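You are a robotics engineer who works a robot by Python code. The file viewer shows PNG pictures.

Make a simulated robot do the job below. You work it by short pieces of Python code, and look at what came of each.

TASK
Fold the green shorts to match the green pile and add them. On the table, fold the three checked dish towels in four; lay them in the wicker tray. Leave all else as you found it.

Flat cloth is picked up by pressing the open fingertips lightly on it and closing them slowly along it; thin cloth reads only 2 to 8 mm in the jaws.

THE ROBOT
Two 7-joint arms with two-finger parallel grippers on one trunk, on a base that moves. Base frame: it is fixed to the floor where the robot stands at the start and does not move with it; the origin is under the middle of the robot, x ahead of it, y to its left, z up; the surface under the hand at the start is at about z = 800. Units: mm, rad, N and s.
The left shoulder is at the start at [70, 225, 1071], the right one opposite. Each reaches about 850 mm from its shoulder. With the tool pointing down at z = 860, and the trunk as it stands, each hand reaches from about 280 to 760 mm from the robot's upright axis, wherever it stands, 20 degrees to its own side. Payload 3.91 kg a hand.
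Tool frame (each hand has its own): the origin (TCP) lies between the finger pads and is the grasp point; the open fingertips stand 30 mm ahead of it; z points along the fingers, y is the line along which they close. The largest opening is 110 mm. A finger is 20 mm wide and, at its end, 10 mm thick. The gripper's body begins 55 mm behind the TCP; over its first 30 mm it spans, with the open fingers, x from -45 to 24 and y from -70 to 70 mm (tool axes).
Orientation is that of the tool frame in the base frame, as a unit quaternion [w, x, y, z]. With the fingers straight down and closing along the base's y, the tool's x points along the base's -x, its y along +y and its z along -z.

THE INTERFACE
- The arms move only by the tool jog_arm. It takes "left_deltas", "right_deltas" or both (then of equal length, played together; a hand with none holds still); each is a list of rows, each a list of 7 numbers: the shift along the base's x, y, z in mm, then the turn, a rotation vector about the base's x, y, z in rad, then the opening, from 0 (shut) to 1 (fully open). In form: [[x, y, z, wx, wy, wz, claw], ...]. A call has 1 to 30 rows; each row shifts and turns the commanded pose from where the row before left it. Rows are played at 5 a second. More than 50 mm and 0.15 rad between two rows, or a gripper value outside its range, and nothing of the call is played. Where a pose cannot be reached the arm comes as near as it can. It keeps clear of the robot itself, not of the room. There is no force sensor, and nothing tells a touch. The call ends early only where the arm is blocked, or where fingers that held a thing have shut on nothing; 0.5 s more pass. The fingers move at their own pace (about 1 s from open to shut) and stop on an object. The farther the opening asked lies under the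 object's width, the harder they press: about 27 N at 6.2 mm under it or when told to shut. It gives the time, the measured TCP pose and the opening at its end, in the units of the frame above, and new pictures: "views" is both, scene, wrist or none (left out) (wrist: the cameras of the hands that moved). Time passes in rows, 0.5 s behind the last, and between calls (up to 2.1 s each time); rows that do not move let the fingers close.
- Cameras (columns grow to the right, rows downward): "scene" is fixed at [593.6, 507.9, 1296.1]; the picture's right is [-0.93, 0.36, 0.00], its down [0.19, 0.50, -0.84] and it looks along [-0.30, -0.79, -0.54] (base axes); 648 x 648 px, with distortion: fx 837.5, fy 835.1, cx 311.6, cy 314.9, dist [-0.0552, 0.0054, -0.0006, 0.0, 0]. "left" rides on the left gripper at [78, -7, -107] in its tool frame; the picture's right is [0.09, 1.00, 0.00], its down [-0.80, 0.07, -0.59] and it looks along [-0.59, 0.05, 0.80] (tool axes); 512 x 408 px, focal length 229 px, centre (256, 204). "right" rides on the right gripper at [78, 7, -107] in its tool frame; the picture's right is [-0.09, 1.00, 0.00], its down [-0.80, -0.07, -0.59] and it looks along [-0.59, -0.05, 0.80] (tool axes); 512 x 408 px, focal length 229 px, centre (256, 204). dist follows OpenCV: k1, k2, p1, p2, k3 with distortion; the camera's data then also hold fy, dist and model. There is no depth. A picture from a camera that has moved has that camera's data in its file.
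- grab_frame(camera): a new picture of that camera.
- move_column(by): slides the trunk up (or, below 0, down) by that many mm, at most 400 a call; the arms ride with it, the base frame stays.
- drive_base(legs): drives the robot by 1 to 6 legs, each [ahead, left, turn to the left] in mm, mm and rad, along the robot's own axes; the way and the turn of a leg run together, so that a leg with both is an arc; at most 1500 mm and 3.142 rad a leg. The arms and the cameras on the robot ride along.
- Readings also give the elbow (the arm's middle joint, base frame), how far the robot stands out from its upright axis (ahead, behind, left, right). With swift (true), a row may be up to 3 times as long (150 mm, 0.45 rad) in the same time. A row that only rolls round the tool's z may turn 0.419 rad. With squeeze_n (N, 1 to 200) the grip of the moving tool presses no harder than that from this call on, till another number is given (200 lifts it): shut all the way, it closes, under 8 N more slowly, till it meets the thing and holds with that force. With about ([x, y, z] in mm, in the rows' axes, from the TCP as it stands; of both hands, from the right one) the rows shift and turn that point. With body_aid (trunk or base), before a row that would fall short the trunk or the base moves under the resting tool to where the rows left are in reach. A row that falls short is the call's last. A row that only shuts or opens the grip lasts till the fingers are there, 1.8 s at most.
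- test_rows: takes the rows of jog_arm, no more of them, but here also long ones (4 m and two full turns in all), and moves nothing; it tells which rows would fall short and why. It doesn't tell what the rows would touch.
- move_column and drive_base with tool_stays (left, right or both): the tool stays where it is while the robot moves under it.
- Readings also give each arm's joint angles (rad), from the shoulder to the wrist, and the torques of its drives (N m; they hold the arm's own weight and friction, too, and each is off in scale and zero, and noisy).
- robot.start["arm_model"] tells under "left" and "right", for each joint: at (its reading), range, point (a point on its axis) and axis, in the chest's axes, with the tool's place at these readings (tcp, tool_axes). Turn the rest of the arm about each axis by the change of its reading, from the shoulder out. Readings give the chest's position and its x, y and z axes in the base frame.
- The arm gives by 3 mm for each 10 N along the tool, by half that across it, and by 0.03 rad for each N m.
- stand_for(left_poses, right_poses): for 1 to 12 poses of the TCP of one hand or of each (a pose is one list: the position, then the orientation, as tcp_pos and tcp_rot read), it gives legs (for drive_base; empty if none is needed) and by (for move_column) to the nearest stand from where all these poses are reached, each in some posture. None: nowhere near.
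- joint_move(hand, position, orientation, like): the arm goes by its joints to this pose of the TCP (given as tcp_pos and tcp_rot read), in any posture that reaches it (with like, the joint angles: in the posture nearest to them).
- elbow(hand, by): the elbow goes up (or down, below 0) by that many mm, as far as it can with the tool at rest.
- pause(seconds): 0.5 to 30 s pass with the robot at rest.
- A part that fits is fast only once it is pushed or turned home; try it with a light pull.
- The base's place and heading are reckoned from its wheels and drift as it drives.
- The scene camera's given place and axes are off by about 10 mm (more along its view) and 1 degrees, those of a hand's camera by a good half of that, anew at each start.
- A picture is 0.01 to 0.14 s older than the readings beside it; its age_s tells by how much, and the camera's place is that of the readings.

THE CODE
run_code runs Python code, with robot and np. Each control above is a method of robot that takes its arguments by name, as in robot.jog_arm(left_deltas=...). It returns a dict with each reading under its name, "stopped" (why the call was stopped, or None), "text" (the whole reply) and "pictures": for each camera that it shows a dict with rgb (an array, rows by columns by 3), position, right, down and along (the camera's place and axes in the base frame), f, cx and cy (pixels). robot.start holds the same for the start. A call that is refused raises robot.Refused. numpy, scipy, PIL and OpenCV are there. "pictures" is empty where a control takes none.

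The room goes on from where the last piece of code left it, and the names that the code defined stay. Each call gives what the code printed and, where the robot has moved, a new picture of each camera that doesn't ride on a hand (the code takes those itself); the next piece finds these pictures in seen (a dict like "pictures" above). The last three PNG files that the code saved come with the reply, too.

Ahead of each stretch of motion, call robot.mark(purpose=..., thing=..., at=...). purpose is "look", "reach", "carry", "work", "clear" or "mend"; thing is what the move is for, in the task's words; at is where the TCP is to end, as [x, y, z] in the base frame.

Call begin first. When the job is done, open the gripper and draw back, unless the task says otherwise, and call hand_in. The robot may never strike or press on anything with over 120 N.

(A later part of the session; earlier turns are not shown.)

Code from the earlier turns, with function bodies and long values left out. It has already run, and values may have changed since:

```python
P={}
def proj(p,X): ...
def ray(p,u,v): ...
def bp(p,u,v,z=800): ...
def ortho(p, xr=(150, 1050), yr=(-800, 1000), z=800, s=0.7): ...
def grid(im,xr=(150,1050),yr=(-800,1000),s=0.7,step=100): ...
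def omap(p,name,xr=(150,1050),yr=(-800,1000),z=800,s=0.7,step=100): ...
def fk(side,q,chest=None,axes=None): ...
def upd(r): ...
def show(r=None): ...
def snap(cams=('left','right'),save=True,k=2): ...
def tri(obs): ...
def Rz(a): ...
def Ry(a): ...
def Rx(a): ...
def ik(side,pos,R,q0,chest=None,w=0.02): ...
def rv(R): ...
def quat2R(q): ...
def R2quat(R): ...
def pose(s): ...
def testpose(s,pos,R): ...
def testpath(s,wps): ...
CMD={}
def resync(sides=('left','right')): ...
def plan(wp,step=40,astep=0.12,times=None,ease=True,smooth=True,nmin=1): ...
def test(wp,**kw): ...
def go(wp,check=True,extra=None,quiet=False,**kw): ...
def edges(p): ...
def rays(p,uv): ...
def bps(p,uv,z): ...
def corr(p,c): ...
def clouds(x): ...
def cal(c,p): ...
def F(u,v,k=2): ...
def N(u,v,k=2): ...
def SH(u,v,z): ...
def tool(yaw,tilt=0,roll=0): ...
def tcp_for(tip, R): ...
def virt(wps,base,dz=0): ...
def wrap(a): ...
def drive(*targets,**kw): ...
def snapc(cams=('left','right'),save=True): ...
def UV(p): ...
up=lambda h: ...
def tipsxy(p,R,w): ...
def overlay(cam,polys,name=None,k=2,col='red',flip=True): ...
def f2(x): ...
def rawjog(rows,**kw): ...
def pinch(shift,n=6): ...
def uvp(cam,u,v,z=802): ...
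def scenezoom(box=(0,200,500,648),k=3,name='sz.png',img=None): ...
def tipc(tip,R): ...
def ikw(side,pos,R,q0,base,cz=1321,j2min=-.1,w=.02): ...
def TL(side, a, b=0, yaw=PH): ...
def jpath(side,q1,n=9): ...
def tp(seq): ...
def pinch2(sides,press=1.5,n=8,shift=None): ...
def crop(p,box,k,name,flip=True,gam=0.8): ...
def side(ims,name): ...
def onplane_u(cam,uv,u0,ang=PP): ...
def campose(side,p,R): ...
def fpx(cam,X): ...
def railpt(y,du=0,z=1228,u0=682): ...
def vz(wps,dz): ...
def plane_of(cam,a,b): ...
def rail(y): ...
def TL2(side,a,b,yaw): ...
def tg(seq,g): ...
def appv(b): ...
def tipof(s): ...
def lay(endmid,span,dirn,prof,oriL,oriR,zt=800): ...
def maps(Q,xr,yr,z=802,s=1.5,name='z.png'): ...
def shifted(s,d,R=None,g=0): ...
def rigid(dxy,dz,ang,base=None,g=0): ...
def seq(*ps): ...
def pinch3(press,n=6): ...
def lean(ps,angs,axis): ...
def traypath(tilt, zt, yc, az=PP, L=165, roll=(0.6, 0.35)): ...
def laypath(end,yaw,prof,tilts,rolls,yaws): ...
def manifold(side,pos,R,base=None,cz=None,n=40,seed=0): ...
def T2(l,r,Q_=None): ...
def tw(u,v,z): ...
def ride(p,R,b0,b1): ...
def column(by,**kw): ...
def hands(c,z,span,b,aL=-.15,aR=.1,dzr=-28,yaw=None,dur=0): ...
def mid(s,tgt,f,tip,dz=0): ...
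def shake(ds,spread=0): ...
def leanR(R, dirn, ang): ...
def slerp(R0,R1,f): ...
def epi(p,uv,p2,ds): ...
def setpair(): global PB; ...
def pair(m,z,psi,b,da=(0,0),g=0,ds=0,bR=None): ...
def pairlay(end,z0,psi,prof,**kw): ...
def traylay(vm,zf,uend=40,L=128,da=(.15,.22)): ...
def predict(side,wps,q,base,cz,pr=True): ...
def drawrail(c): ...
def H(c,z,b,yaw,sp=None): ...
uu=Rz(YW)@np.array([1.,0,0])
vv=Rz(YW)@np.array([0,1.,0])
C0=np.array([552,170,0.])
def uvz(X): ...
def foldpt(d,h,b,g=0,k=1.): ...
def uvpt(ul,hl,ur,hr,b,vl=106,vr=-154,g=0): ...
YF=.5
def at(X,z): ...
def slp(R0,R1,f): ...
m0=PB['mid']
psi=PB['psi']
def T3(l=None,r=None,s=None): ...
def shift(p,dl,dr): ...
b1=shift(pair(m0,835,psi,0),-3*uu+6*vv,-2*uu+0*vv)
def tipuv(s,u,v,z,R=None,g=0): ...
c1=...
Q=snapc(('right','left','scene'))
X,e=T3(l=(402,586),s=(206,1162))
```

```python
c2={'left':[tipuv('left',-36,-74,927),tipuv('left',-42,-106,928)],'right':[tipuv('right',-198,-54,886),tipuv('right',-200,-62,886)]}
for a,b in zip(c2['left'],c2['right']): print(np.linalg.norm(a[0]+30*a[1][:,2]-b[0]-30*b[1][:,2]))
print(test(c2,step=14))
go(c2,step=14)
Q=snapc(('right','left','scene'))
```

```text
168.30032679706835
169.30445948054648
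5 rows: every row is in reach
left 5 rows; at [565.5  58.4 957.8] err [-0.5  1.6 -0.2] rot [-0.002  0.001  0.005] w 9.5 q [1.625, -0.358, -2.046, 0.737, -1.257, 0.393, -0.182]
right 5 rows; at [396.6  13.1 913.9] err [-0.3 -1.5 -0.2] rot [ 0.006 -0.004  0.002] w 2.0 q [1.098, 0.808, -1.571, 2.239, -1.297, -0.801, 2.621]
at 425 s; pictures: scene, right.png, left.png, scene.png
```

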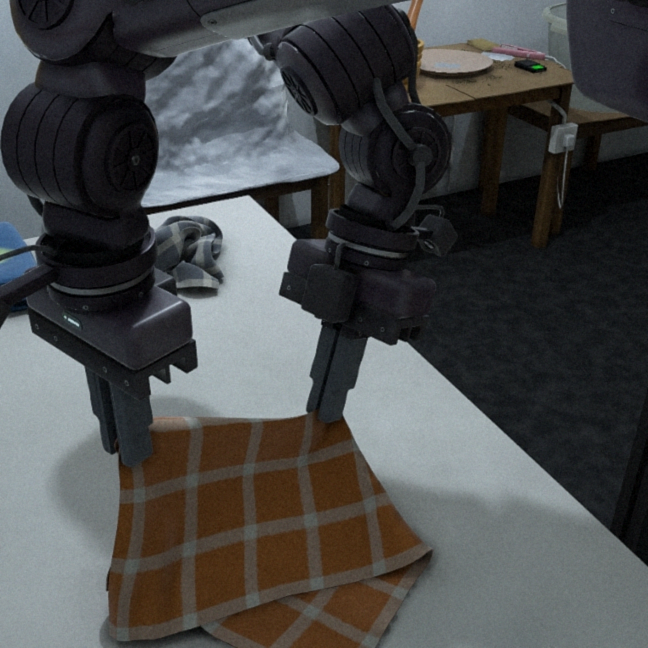

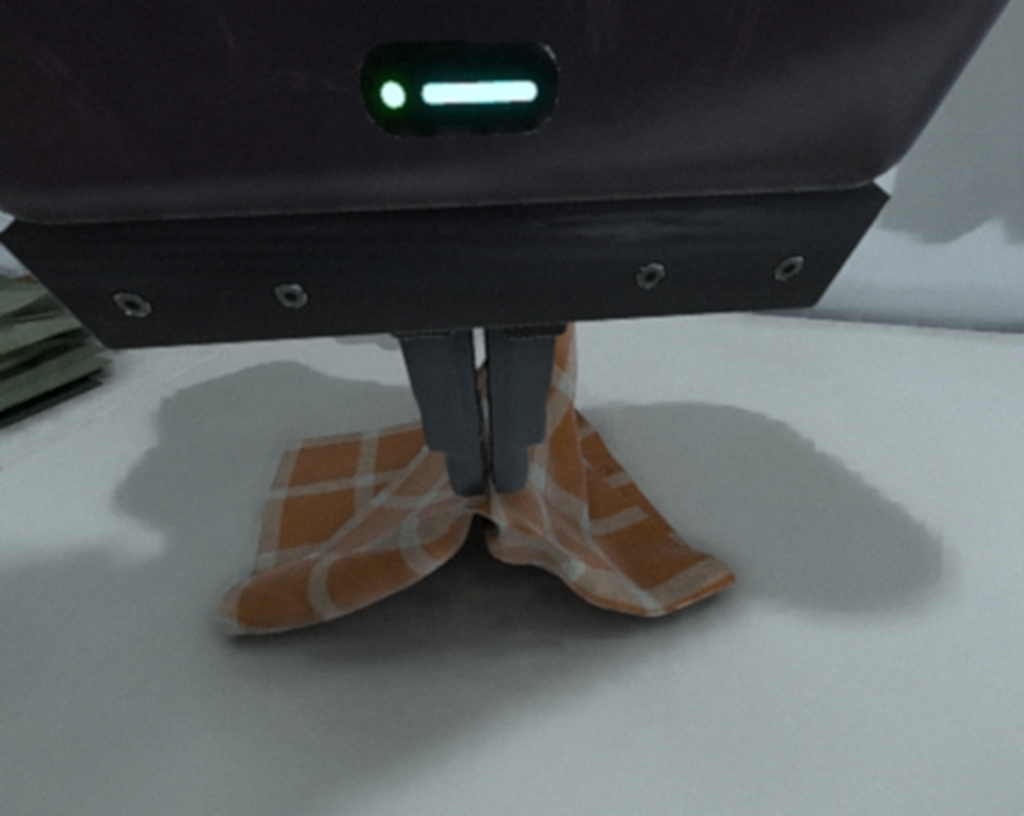

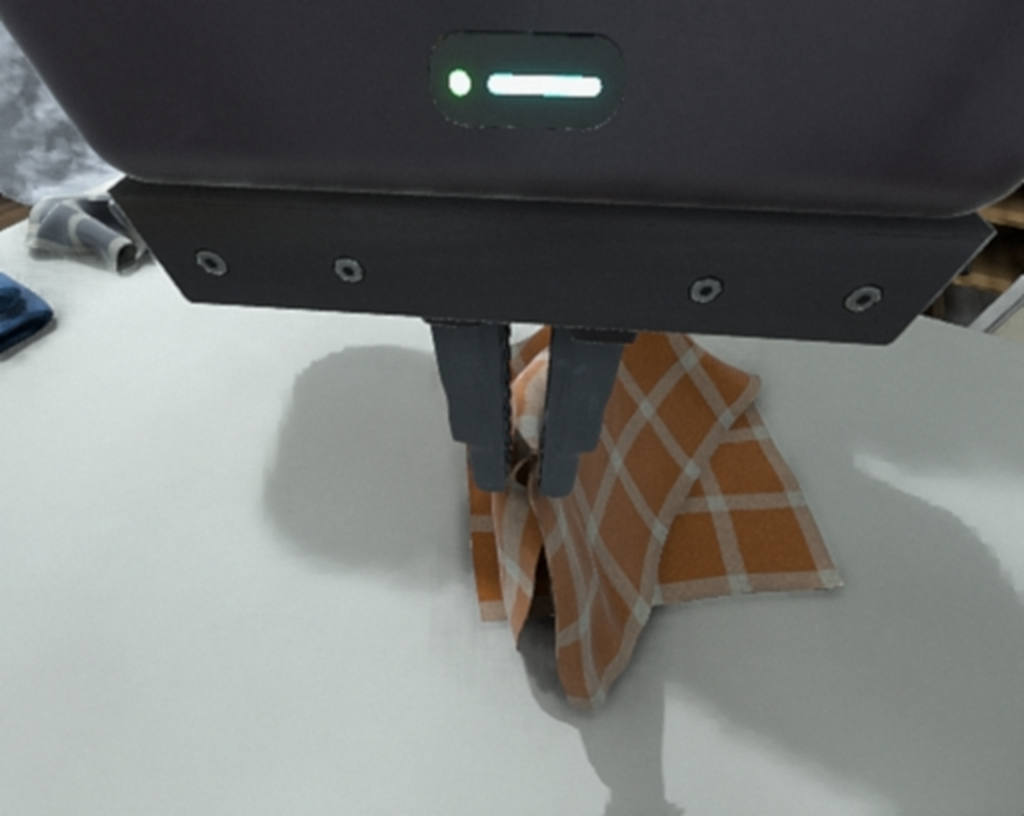

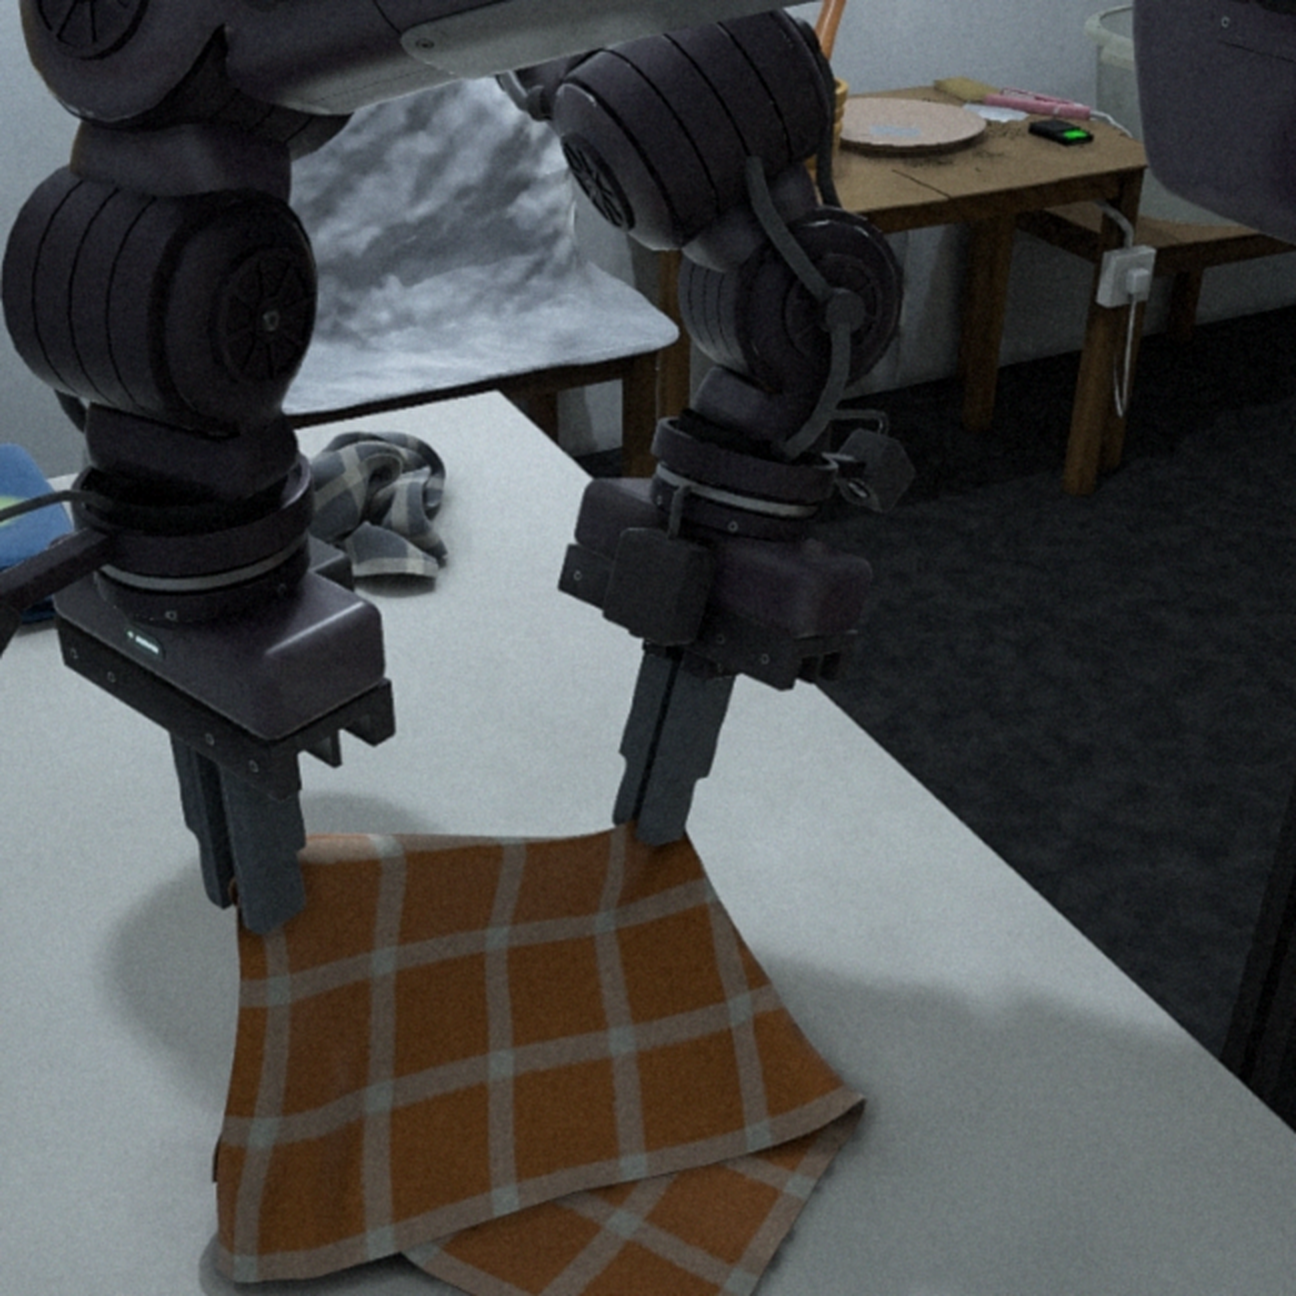

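```python
for z in (803,812,822): print(z,uvz(bp(Q['left'],*F(518,650),z=z)))
print('low',uvz(bp(Q['left'],*F(482,621),z=801)))
crop(P['left'],(440,460,680,720),4,'a.png',gam=.6); crop(P['right'],(520,320,760,640),4,'b.png',gam=.6)
```

```text
803 [  -6. -102.  803.]
812 [  -4. -102.  812.]
822 [  -3. -102.  822.]
low [ -18. -122.  801.]
at 425 s; pictures: a.png, b.png
```

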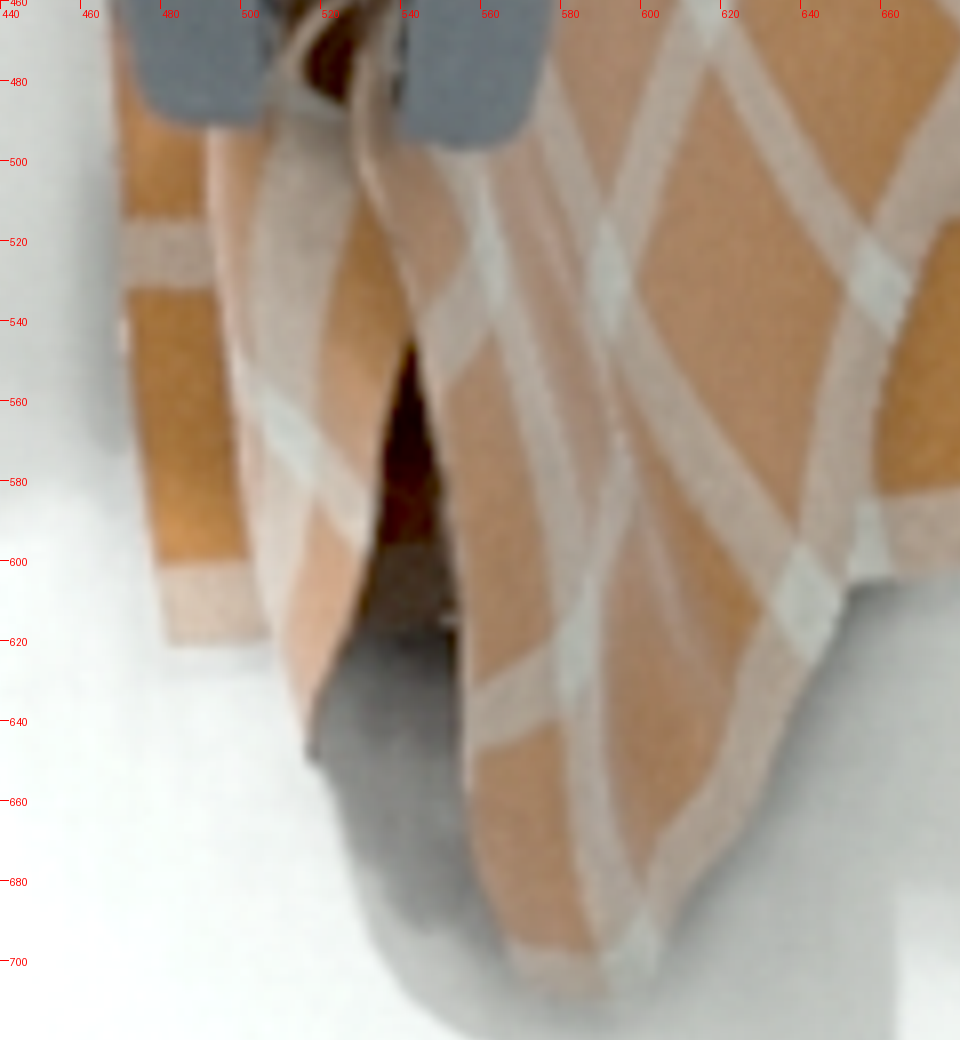

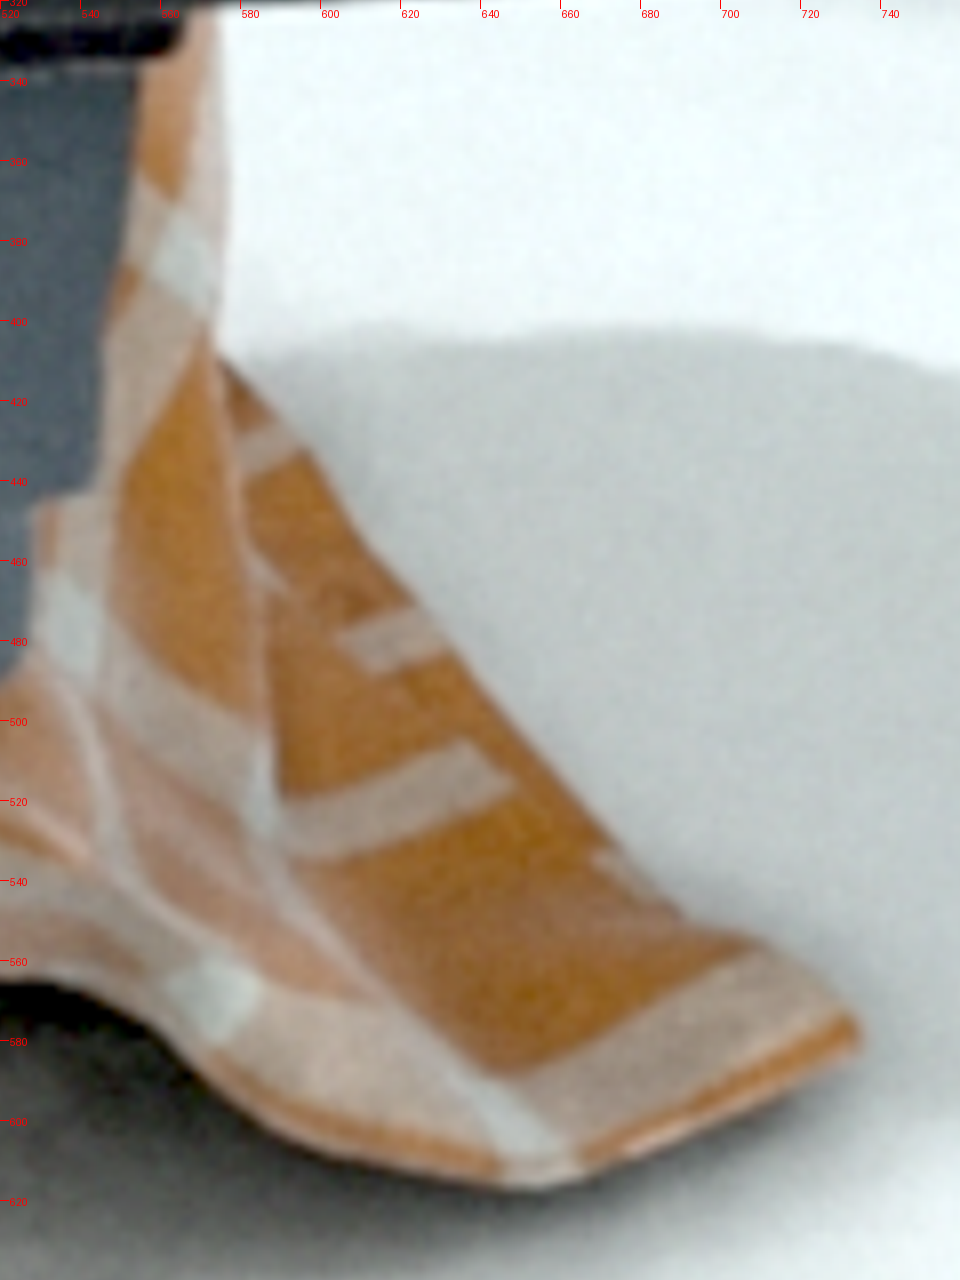

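```python
c3={'left':[tipuv('left',-47,-133,936)],'right':[tipuv('right',-201,-68,886)]}
print(np.linalg.norm(c3['left'][0][0]+30*c3['left'][0][1][:,2]-c3['right'][0][0]-30*c3['right'][0][1][:,2]))
go(c3,step=10)
Q=snapc(('left',))
for z in (803,812): pass
```

```text
174.47349368886952
Traceback (most recent call last):
  File "code210", line 3, in <module>
    go(c3,step=10)
    ~~^^^^^^^^^^^^
  File "code10", line 52, in go
    if 'every row is in reach' not in t or 'short' in t: raise RuntimeError('not moved: '+t)
                                                         ^^^^^^^^^^^^^^^^^^^^^^^^^^^^^^^^^^^
RuntimeError: not moved: 4 rows: left hand would fall short: row 1, 2, 3, 4 (row 1: the arm would meet the robot's body; short by 6.0 mm and 0.0 rad; no clear posture reaches the last pose from here; it does with the base 100.0 mm ahead and 0.0 to the left; it does with the tool turned by [0.122, -0.227, 0.0] rad about the base axes; with body_aid the robot looks for a place from which the rows are in reach)
at 425 s; pictures: scene
```

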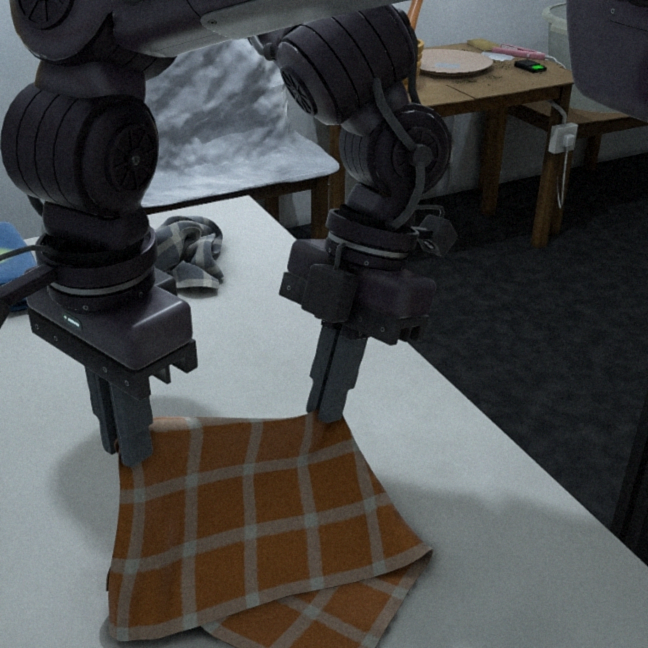

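```python
RLn=leanR(leanR(CMD['left'][1],-vv,.22),uu,.08); print(RLn[:,2].round(2))
c3={'left':[tipuv('left',-48,-132,935,R=RLn)],'right':[tipuv('right',-201,-70,886)]}
print(test(c3,step=10))
```

```text
[ 0.17 -0.15 -0.97]
4 rows: every row is in reach
at 425 s; pictures: scene
```

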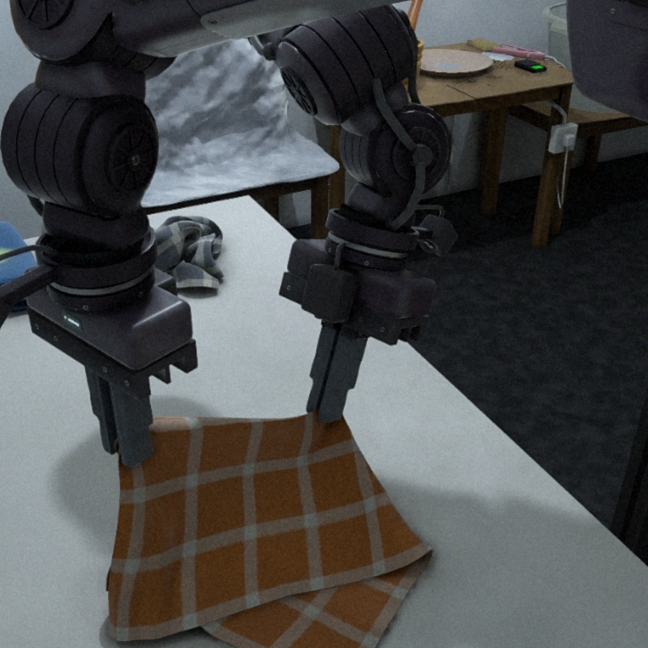

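```python
go(c3,step=10)
Q=snapc(('left','right','scene'))
```

```text
left 4 rows; at [566.8  37.7 964.2] err [-1.2  1.9  0. ] rot [-0.001 -0.001  0.003] w 9.5 q [1.625, -0.134, -1.899, 1.101, -1.061, 0.127, -0.045]
right 4 rows; at [399.9   5.6 913.9] err [ 0.  -1.5 -0.2] rot [ 0.007 -0.004  0.   ] w 2.0 q [1.094, 0.848, -1.567, 2.25, -1.267, -0.794, 2.58]
at 427 s; pictures: scene, left.png, right.png, scene.png
```

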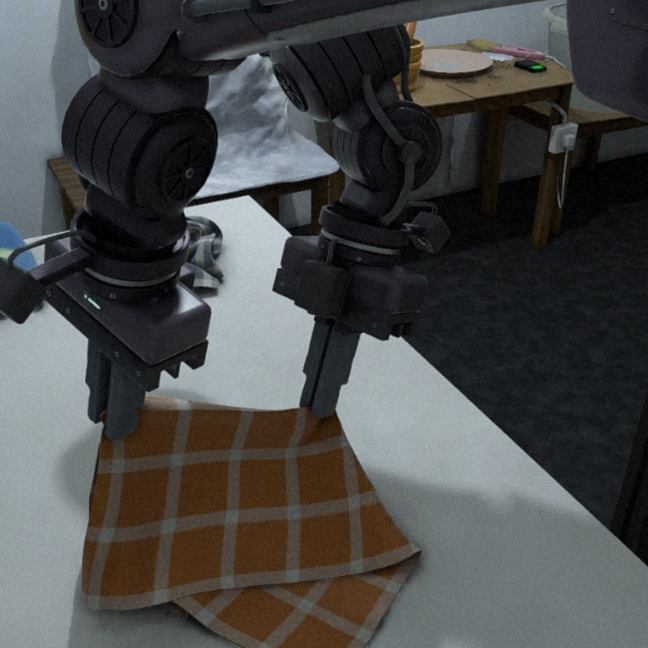

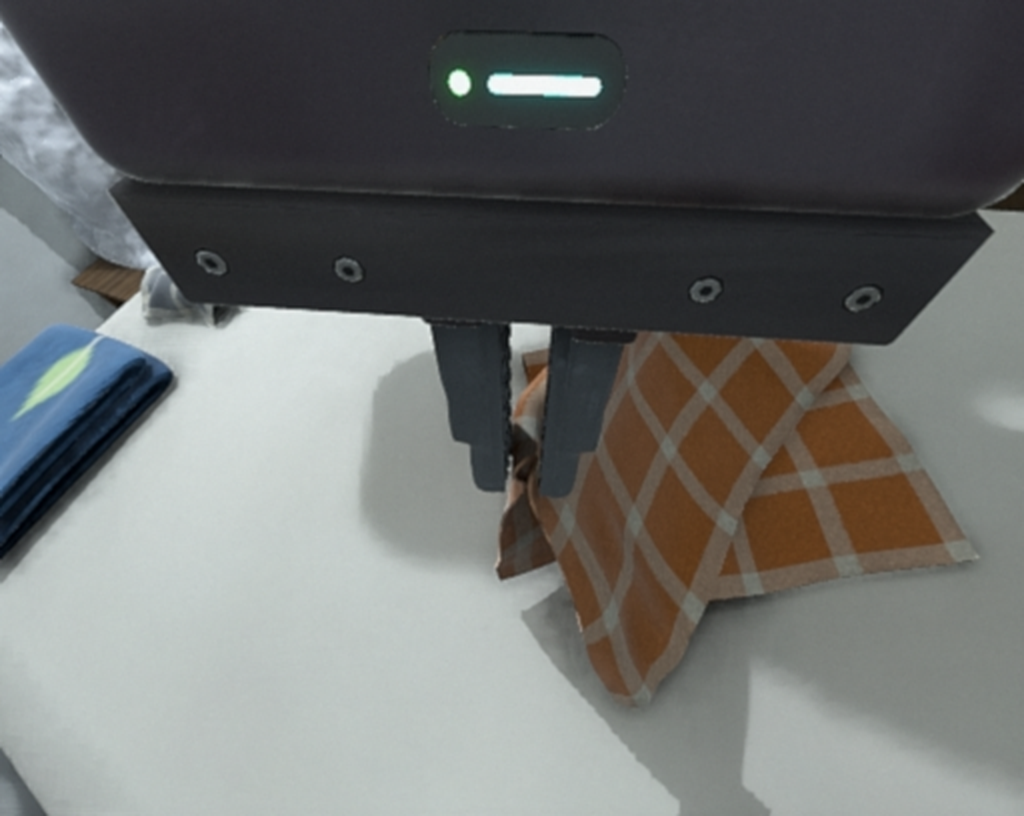

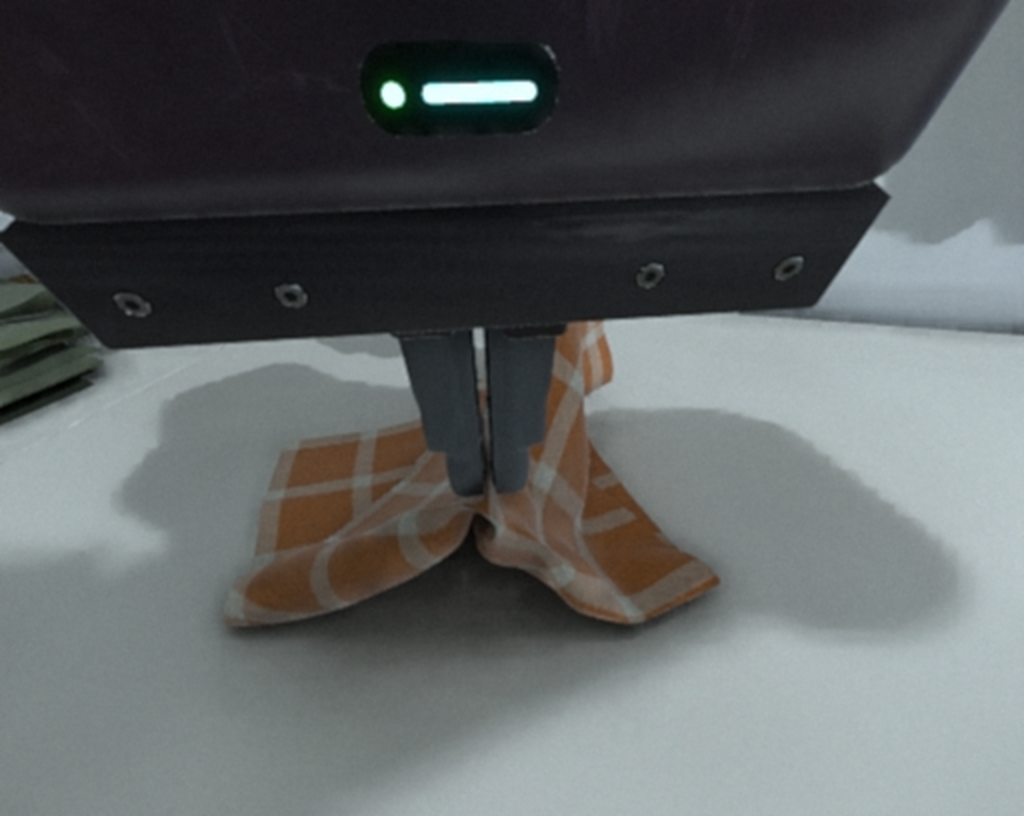

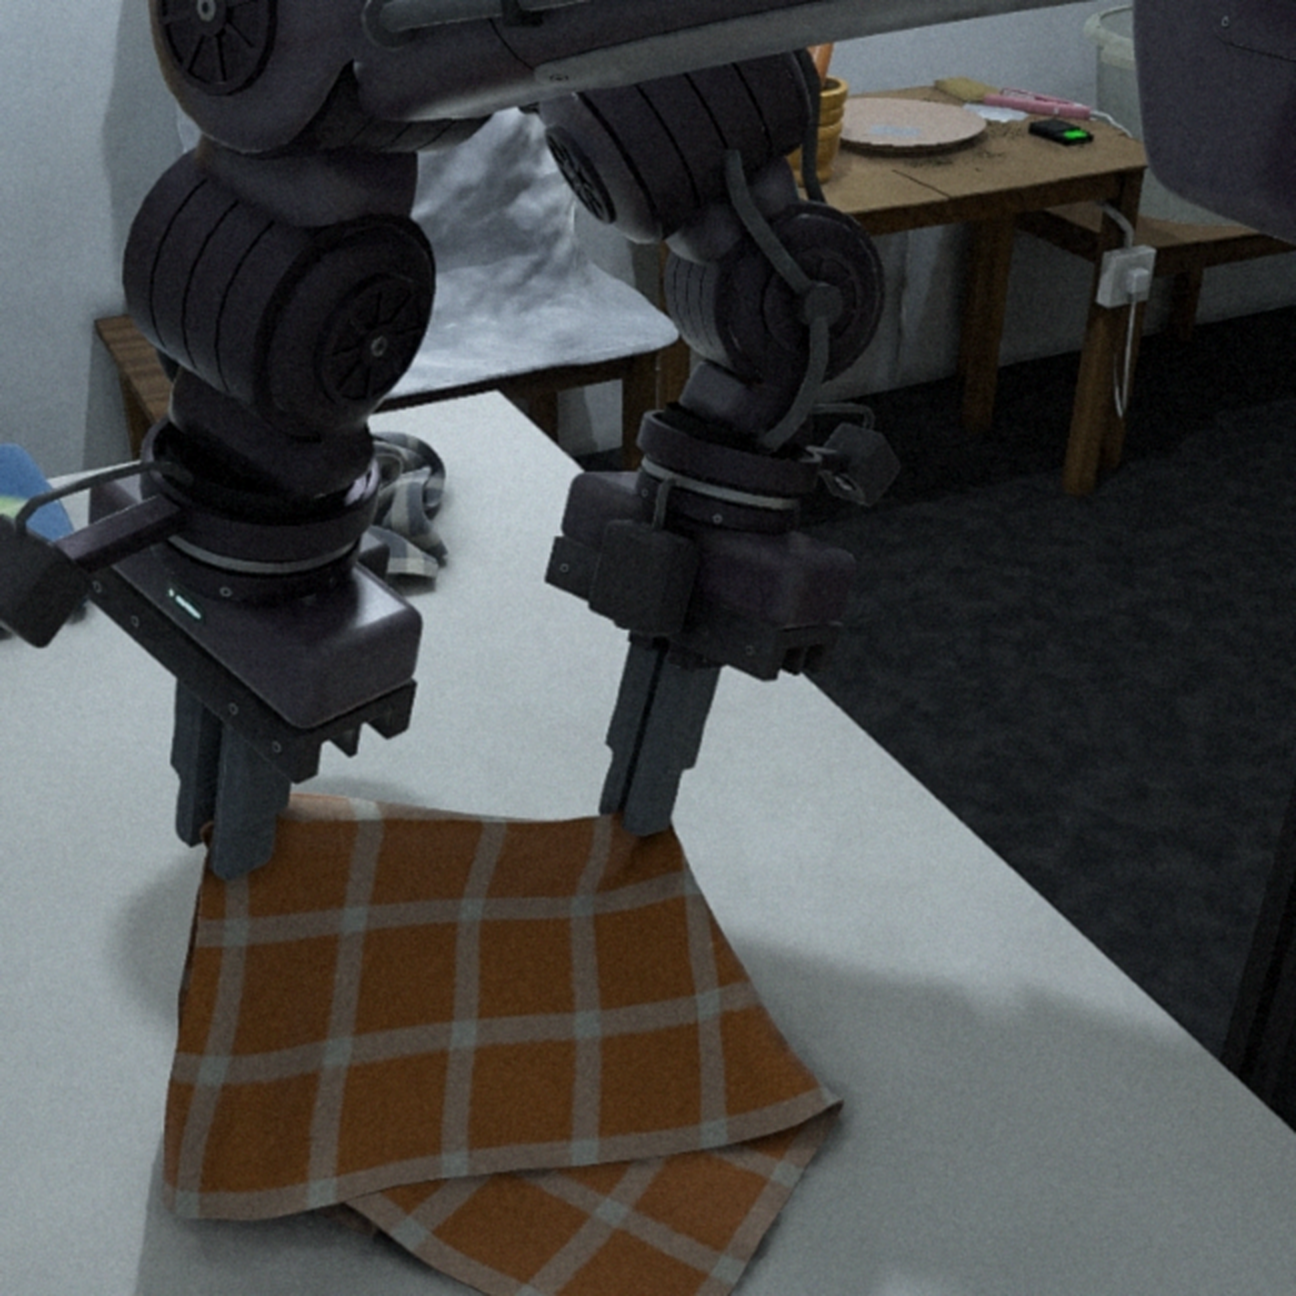

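```python
crop(P['left'],(460,440,660,660),4,'a.png',gam=.6); crop(P['right'],(520,300,680,500),5,'b.png',gam=.6)
for r_ in [(611,380),(588,395)]:
    X,e=T3(l=(498,577),r=r_); print(uvz(X),e)
def dpx(c,X): p=proj(Q[c],X)[0]; return (2*p).round(0) if c=='scene' else np.array([2*(512-p[0]),2*(408-p[1])]).round(0)
def U(u,v,z): return C0+u*uu+v*vv+up(z)
print(dpx('left',U(-18,-122,801)),dpx('right',U(-18,-122,801)))
for z in (805,815,825,835,845): X=bp(Q['left'],*F(498,577),z=z); print(uvz(X),dpx('right',X))
```

```text
[ -36. -166.  820.] 1.2
[ -37. -159.  812.] 9.5
[586. 624.] [549. 394.]
[ -40. -172.  805.] [620. 400.]
[ -38. -169.  815.] [617. 387.]
[ -36. -166.  825.] [613. 374.]
[ -33. -163.  835.] [610. 360.]
[ -31. -160.  845.] [606. 346.]
at 427 s; pictures: a.png, b.png
```

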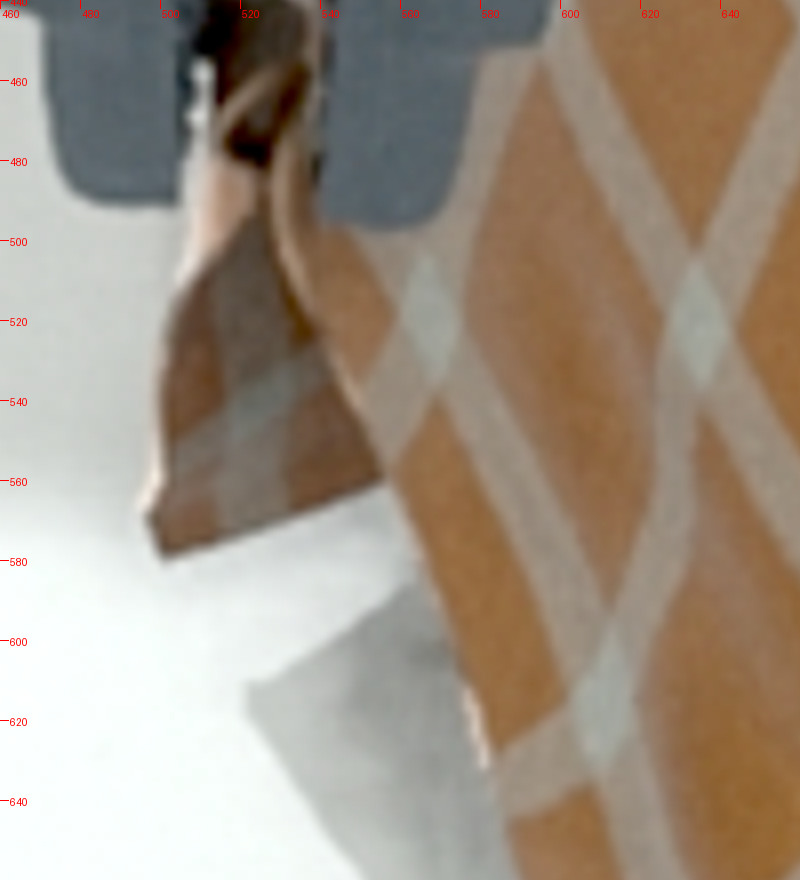

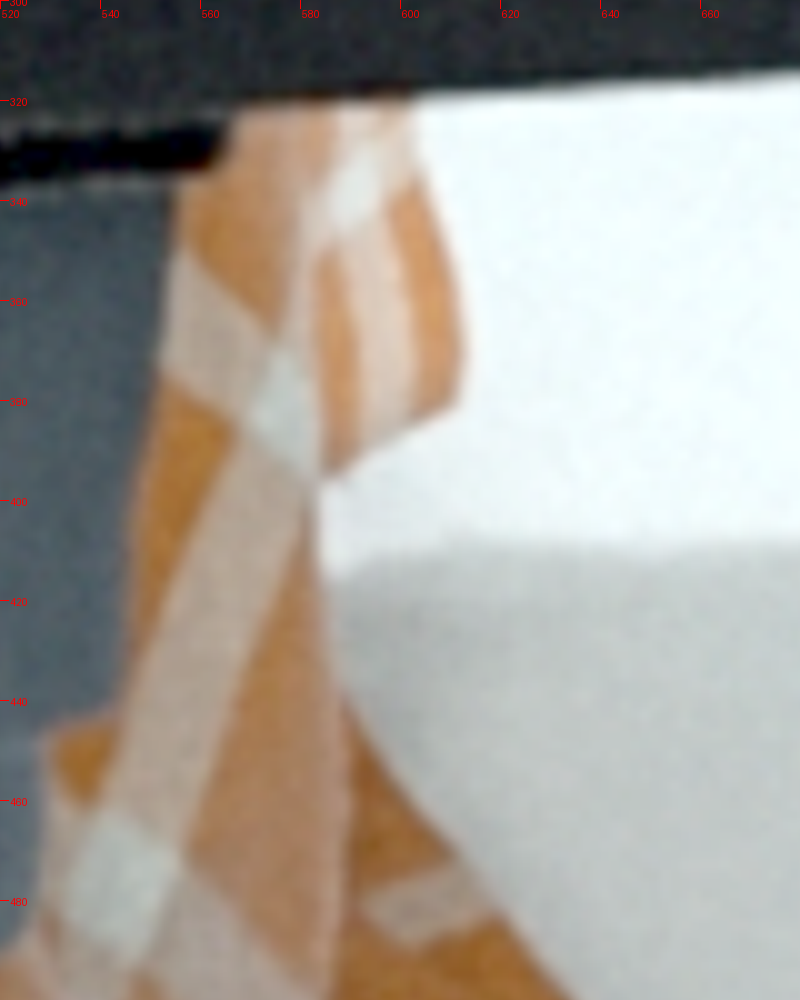

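```python
R_l0=pair(m0,835,psi,0)['left'][1]
c4={'left':[tipuv('left',-38,-102,913,R=slp(RLn,R_l0,.25)),tipuv('left',-30,-66,878,R=slp(RLn,R_l0,.55)),tipuv('left',-27,-36,850,R=slp(RLn,R_l0,.8))],
    'right':[tipuv('right',-200,-62,875),tipuv('right',-199,-52,858),tipuv('right',-198,-42,842)]}
print(test(c4,step=18))
go(c4,step=18)
Q=snapc(('left','right','scene'))
```

```text
9 rows: every row is in reach
left 9 rows; at [543.7 128.5 879.3] err [-0.8  2.1 -0.7] rot [0.    0.001 0.003] w 9.5 q [1.51, -0.07, -2.037, 1.03, -1.089, 0.166, -0.168]
right 9 rows; at [388.8  31.3 869.6] err [-0.3 -1.8 -0.5] rot [ 0.006 -0.002  0.002] w 2.0 q [1.004, 0.747, -1.625, 2.126, -1.133, -0.897, 2.485]
at 430 s; pictures: scene, left.png, right.png, scene.png
```

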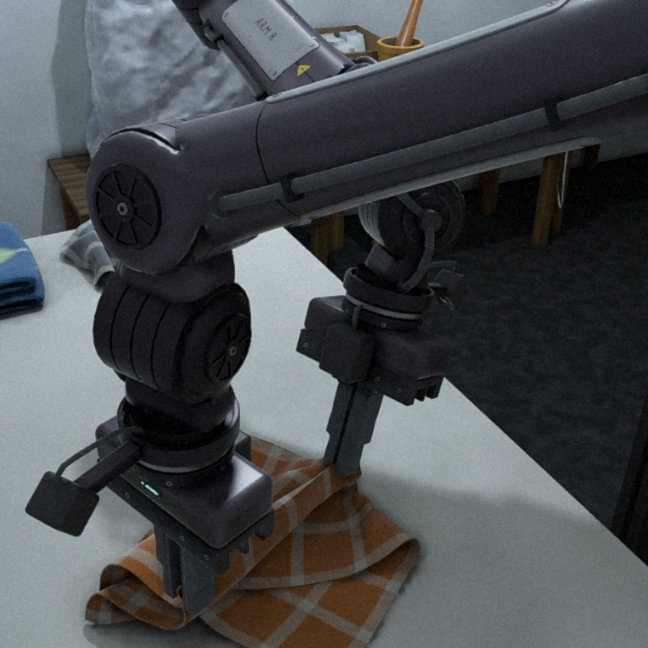

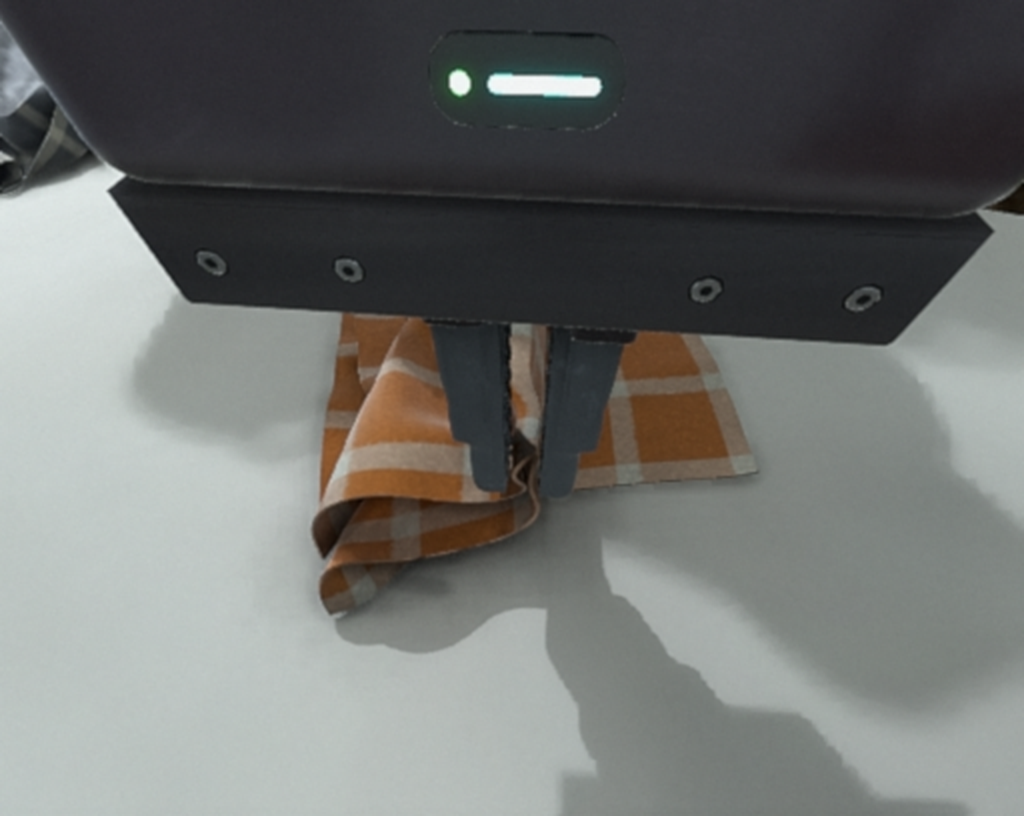

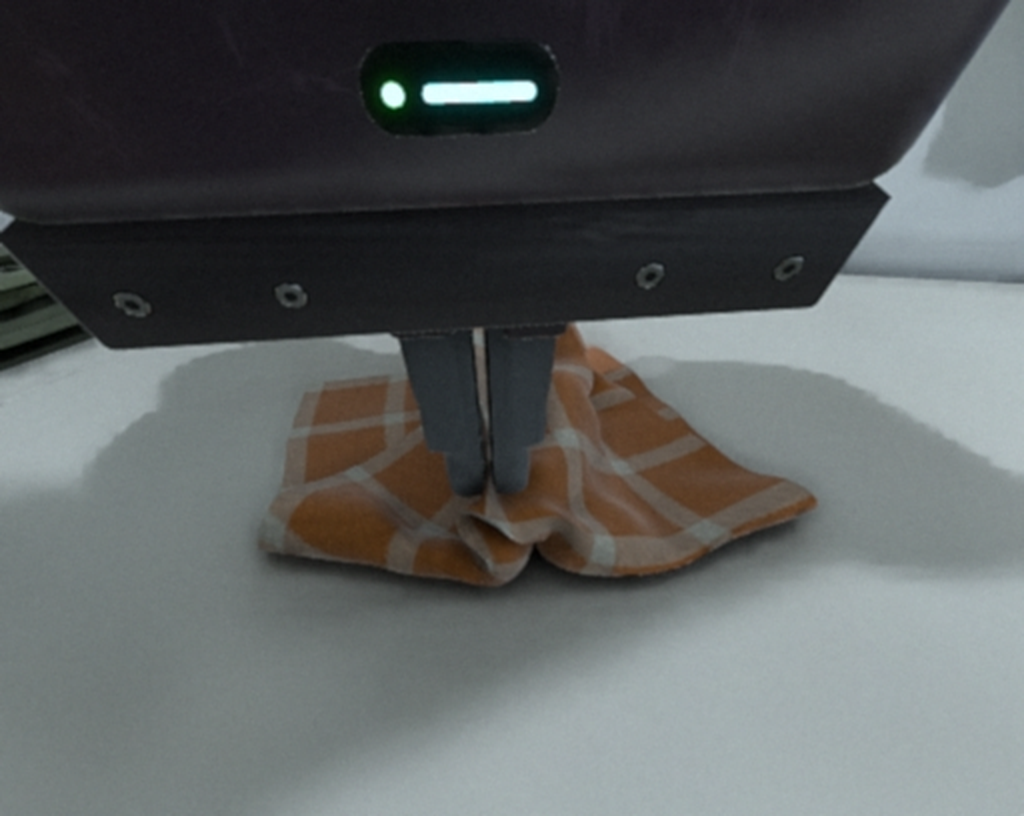

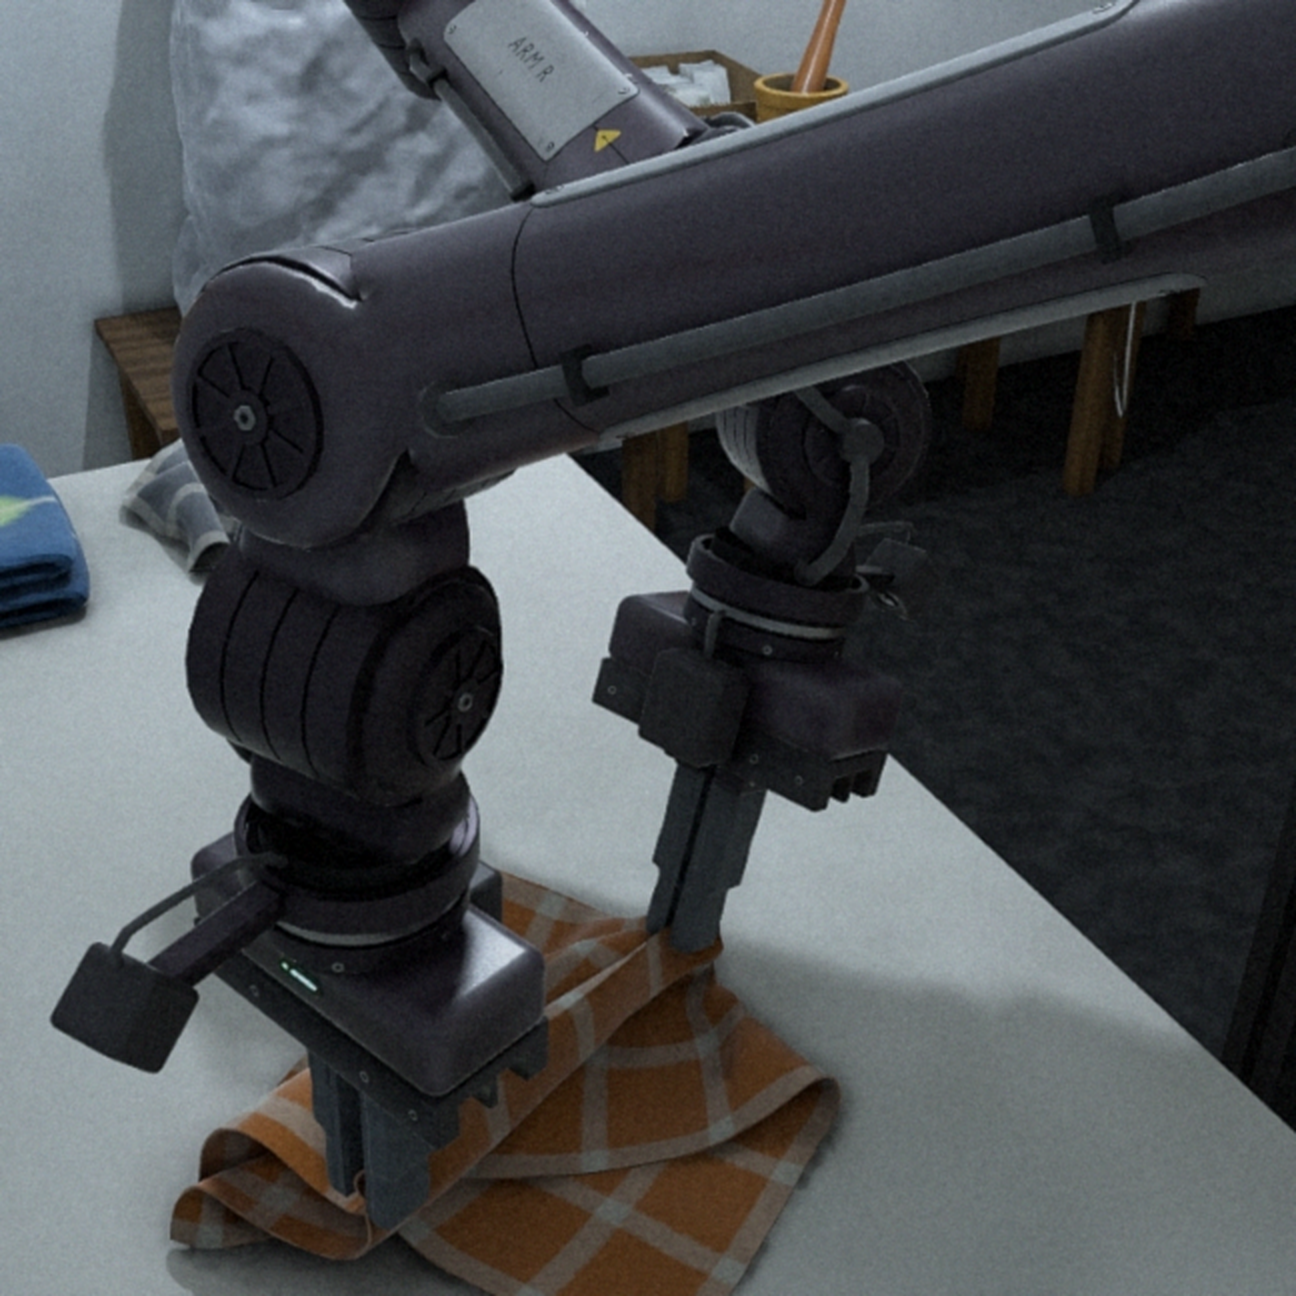

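```python
def t2(wp,**k):
    t=test(wp,**k); return 'ok' if 'every row is in reach' in t and 'short' not in t else t[:230]
for dv in (0,30,60):
  for dz in (0,80):
    out=[]
    for name,vf,lean in (('R side',-165+dv,0),('L side',105+dv,0)):
      for tl in (0,.15):
        Rl=tool(YF-np.pi,-tl); Rr=tool(YF,.3)
        wp={'left':[(tipc(U(-30,vf,860+dz),Rl),Rl,0),(tipc(U(-30,vf,802+dz),Rl),Rl,0)],'right':[(tipc(U(-203,vf,860+dz),Rr),Rr,0),(tipc(U(-203,vf,802+dz),Rr),Rr,0)]}
        print(dv,dz,name,tl,t2(wp))
```

```text
0 0 R side 0 7 rows: left hand would fall short: row 2, 3, 4, 5, 6, 7 (row 2: the arm would meet the robot's body; short by 15.0 mm and 0.0 rad; no clear posture reaches the last pose from here; it does with the base 71.0 mm ahead and -71.0 to
0 0 R side 0.15 7 rows: left hand would fall short: row 2, 3, 4, 5, 6, 7 (row 2: the arm would meet the robot's body; short by 8.0 mm and 0.0 rad; no clear posture reaches the last pose from here; it does with the base 0.0 mm ahead and -100.0 to 
0 0 L side 0 ok
0 0 L side 0.15 ok
0 80 R side 0 9 rows: left hand would fall short: row 3, 4, 5, 6, 7, 8, 9 (row 3: the arm would meet the robot's body; short by 16.0 mm and 0.0 rad; no clear posture reaches the last pose from here; it does with the base 0.0 mm ahead and -100.0
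0 80 R side 0.15 9 rows: left hand would fall short: row 3, 4, 5, 6, 7, 8, 9 (row 3: the arm would meet the robot's body; short by 7.0 mm and 0.0 rad; no clear posture reaches the last pose from here; it does with the base 0.0 mm ahead and -100.0 
0 80 L side 0 ok
0 80 L side 0.15 ok
30 0 R side 0 5 rows: left hand would fall short: row 2, 3, 4, 5 (row 2: the arm would meet the robot's body; short by 25.0 mm and 0.017 rad; no clear posture reaches the last pose from here; it does with the base 100.0 mm ahead and 0.0 to the 
30 0 R side 0.15 5 rows: left hand would fall short: row 2, 3, 4, 5 (row 2: the arm would meet the robot's body; short by 16.0 mm and 0.017 rad; no clear posture reaches the last pose from here; it does with the base 100.0 mm ahead and 0.0 to the 
30 0 L side 0 ok
30 0 L side 0.15 ok
30 80 R side 0 7 rows: left hand would fall short: row 3, 4, 5, 6, 7 (row 3: the arm would meet the robot's body; short by 14.0 mm and 0.0 rad; no clear posture reaches the last pose from here; it does with the base 100.0 mm ahead and 0.0 to the
30 80 R side 0.15 7 rows: left hand would fall short: row 4, 5, 6, 7 (row 4: the arm would meet the robot's body; short by 16.0 mm and 0.035 rad; no clear posture reaches the last pose from here; it does with the base 100.0 mm ahead and 0.0 to the 
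30 80 L side 0 ok
30 80 L side 0.15 ok
60 0 R side 0 5 rows: left hand would fall short: row 2, 3, 4, 5 (row 2: the arm would meet the robot's body; short by 6.0 mm and 0.0 rad; no clear posture reaches the last pose from here; it does with the base 100.0 mm ahead and 0.0 to the lef
60 0 R side 0.15 5 rows: left hand would fall short: row 4, 5 (row 4: the arm would meet the robot's body; short by 11.0 mm and 0.0 rad; the last pose is in reach with the trunk moved by -50.0 mm; with body_aid the robot looks for a place from whi
60 0 L side 0 ok
60 0 L side 0.15 ok
60 80 R side 0 6 rows: left hand would fall short: row 5, 6 (row 5: the arm would meet the robot's body; short by 33.0 mm and 0.0 rad; no clear posture reaches the last pose from here; it does with the base 100.0 mm ahead and 0.0 to the left; it
60 80 R side 0.15 ok
60 80 L side 0 ok
60 80 L side 0.15 ok
at 430 s; pictures: scene
```

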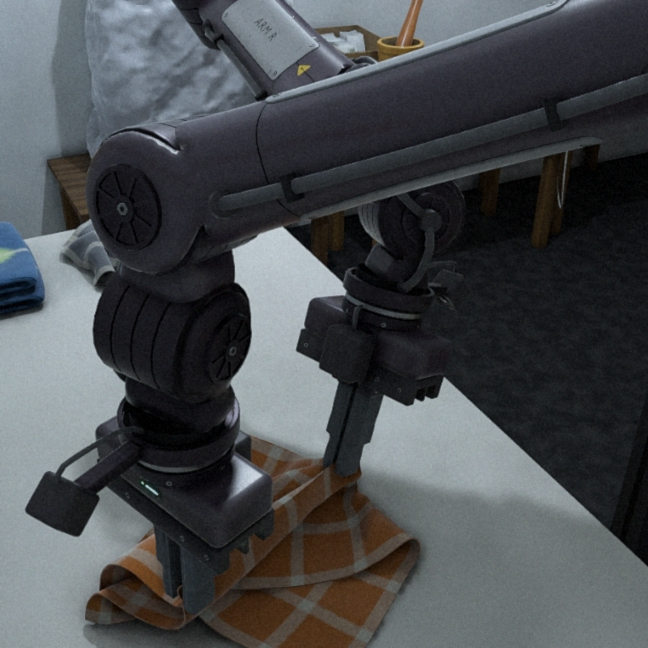

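```python
def fold2pts(vL,W,uF,uN,dz=0,tl=.12,tr=.3,endlean=.12):
    # vL: v of the left grips, W: travel
    out=[]
    for f,h,ln in [(0,2,0),(.14,45,0),(.32,95,0),(.5,122,.04),(.68,92,endlean),(.86,48,endlean),(1,15,endlean)]:
        Rl=leanR(tool(YF-np.pi,-tl),-vv,ln+1e-9); Rr=leanR(tool(YF,tr),-vv,ln*0+1e-9)
        out.append({'left':(tipc(U(uF,vL-f*W,800+h+dz),Rl),Rl,0),'right':(tipc(U(uN,vL-f*W,800+h+dz),Rr),Rr,0)})
    return out
for dv in (30,60):
  for dz in (0,80):
    for uF in (-40,-10):
        print(dv,dz,uF,t2(seq(*fold2pts(100+dv,255,uF,uF-172,dz,endlean=.2))))
```

```text
30 0 -40 ok
30 0 -10 ok
30 80 -40 19 rows: right hand would fall short: row 11, 13, 14, 15, 16, 17, 18, 19 (row 11: the arm would meet the robot's body; short by 19.0 mm and 0.0 rad; another posture of the arm reaches the last pose; with body_aid the robot looks f
30 80 -10 19 rows: right hand would fall short: row 12, 13, 14, 15, 16, 17, 18, 19 (row 12: the arm would meet the robot's body; short by 8.0 mm and 0.0 rad; another posture of the arm reaches the last pose; with body_aid the robot looks fo
60 0 -40 ok
60 0 -10 ok
60 80 -40 22 rows: right hand would fall short: row 14 (row 14: the arm would meet the robot's body; short by 23.0 mm and 0.0 rad; another posture of the arm reaches the last pose; with body_aid the robot looks for a place from which the ro
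60 80 -10 22 rows: right hand would fall short: row 15, 16 (row 15: joint 6 at its end (1 is at the shoulder); short by 19.0 mm and 0.0 rad; another posture of the arm reaches the last pose; with body_aid the robot looks for a place from wh
at 430 s; pictures: scene
```

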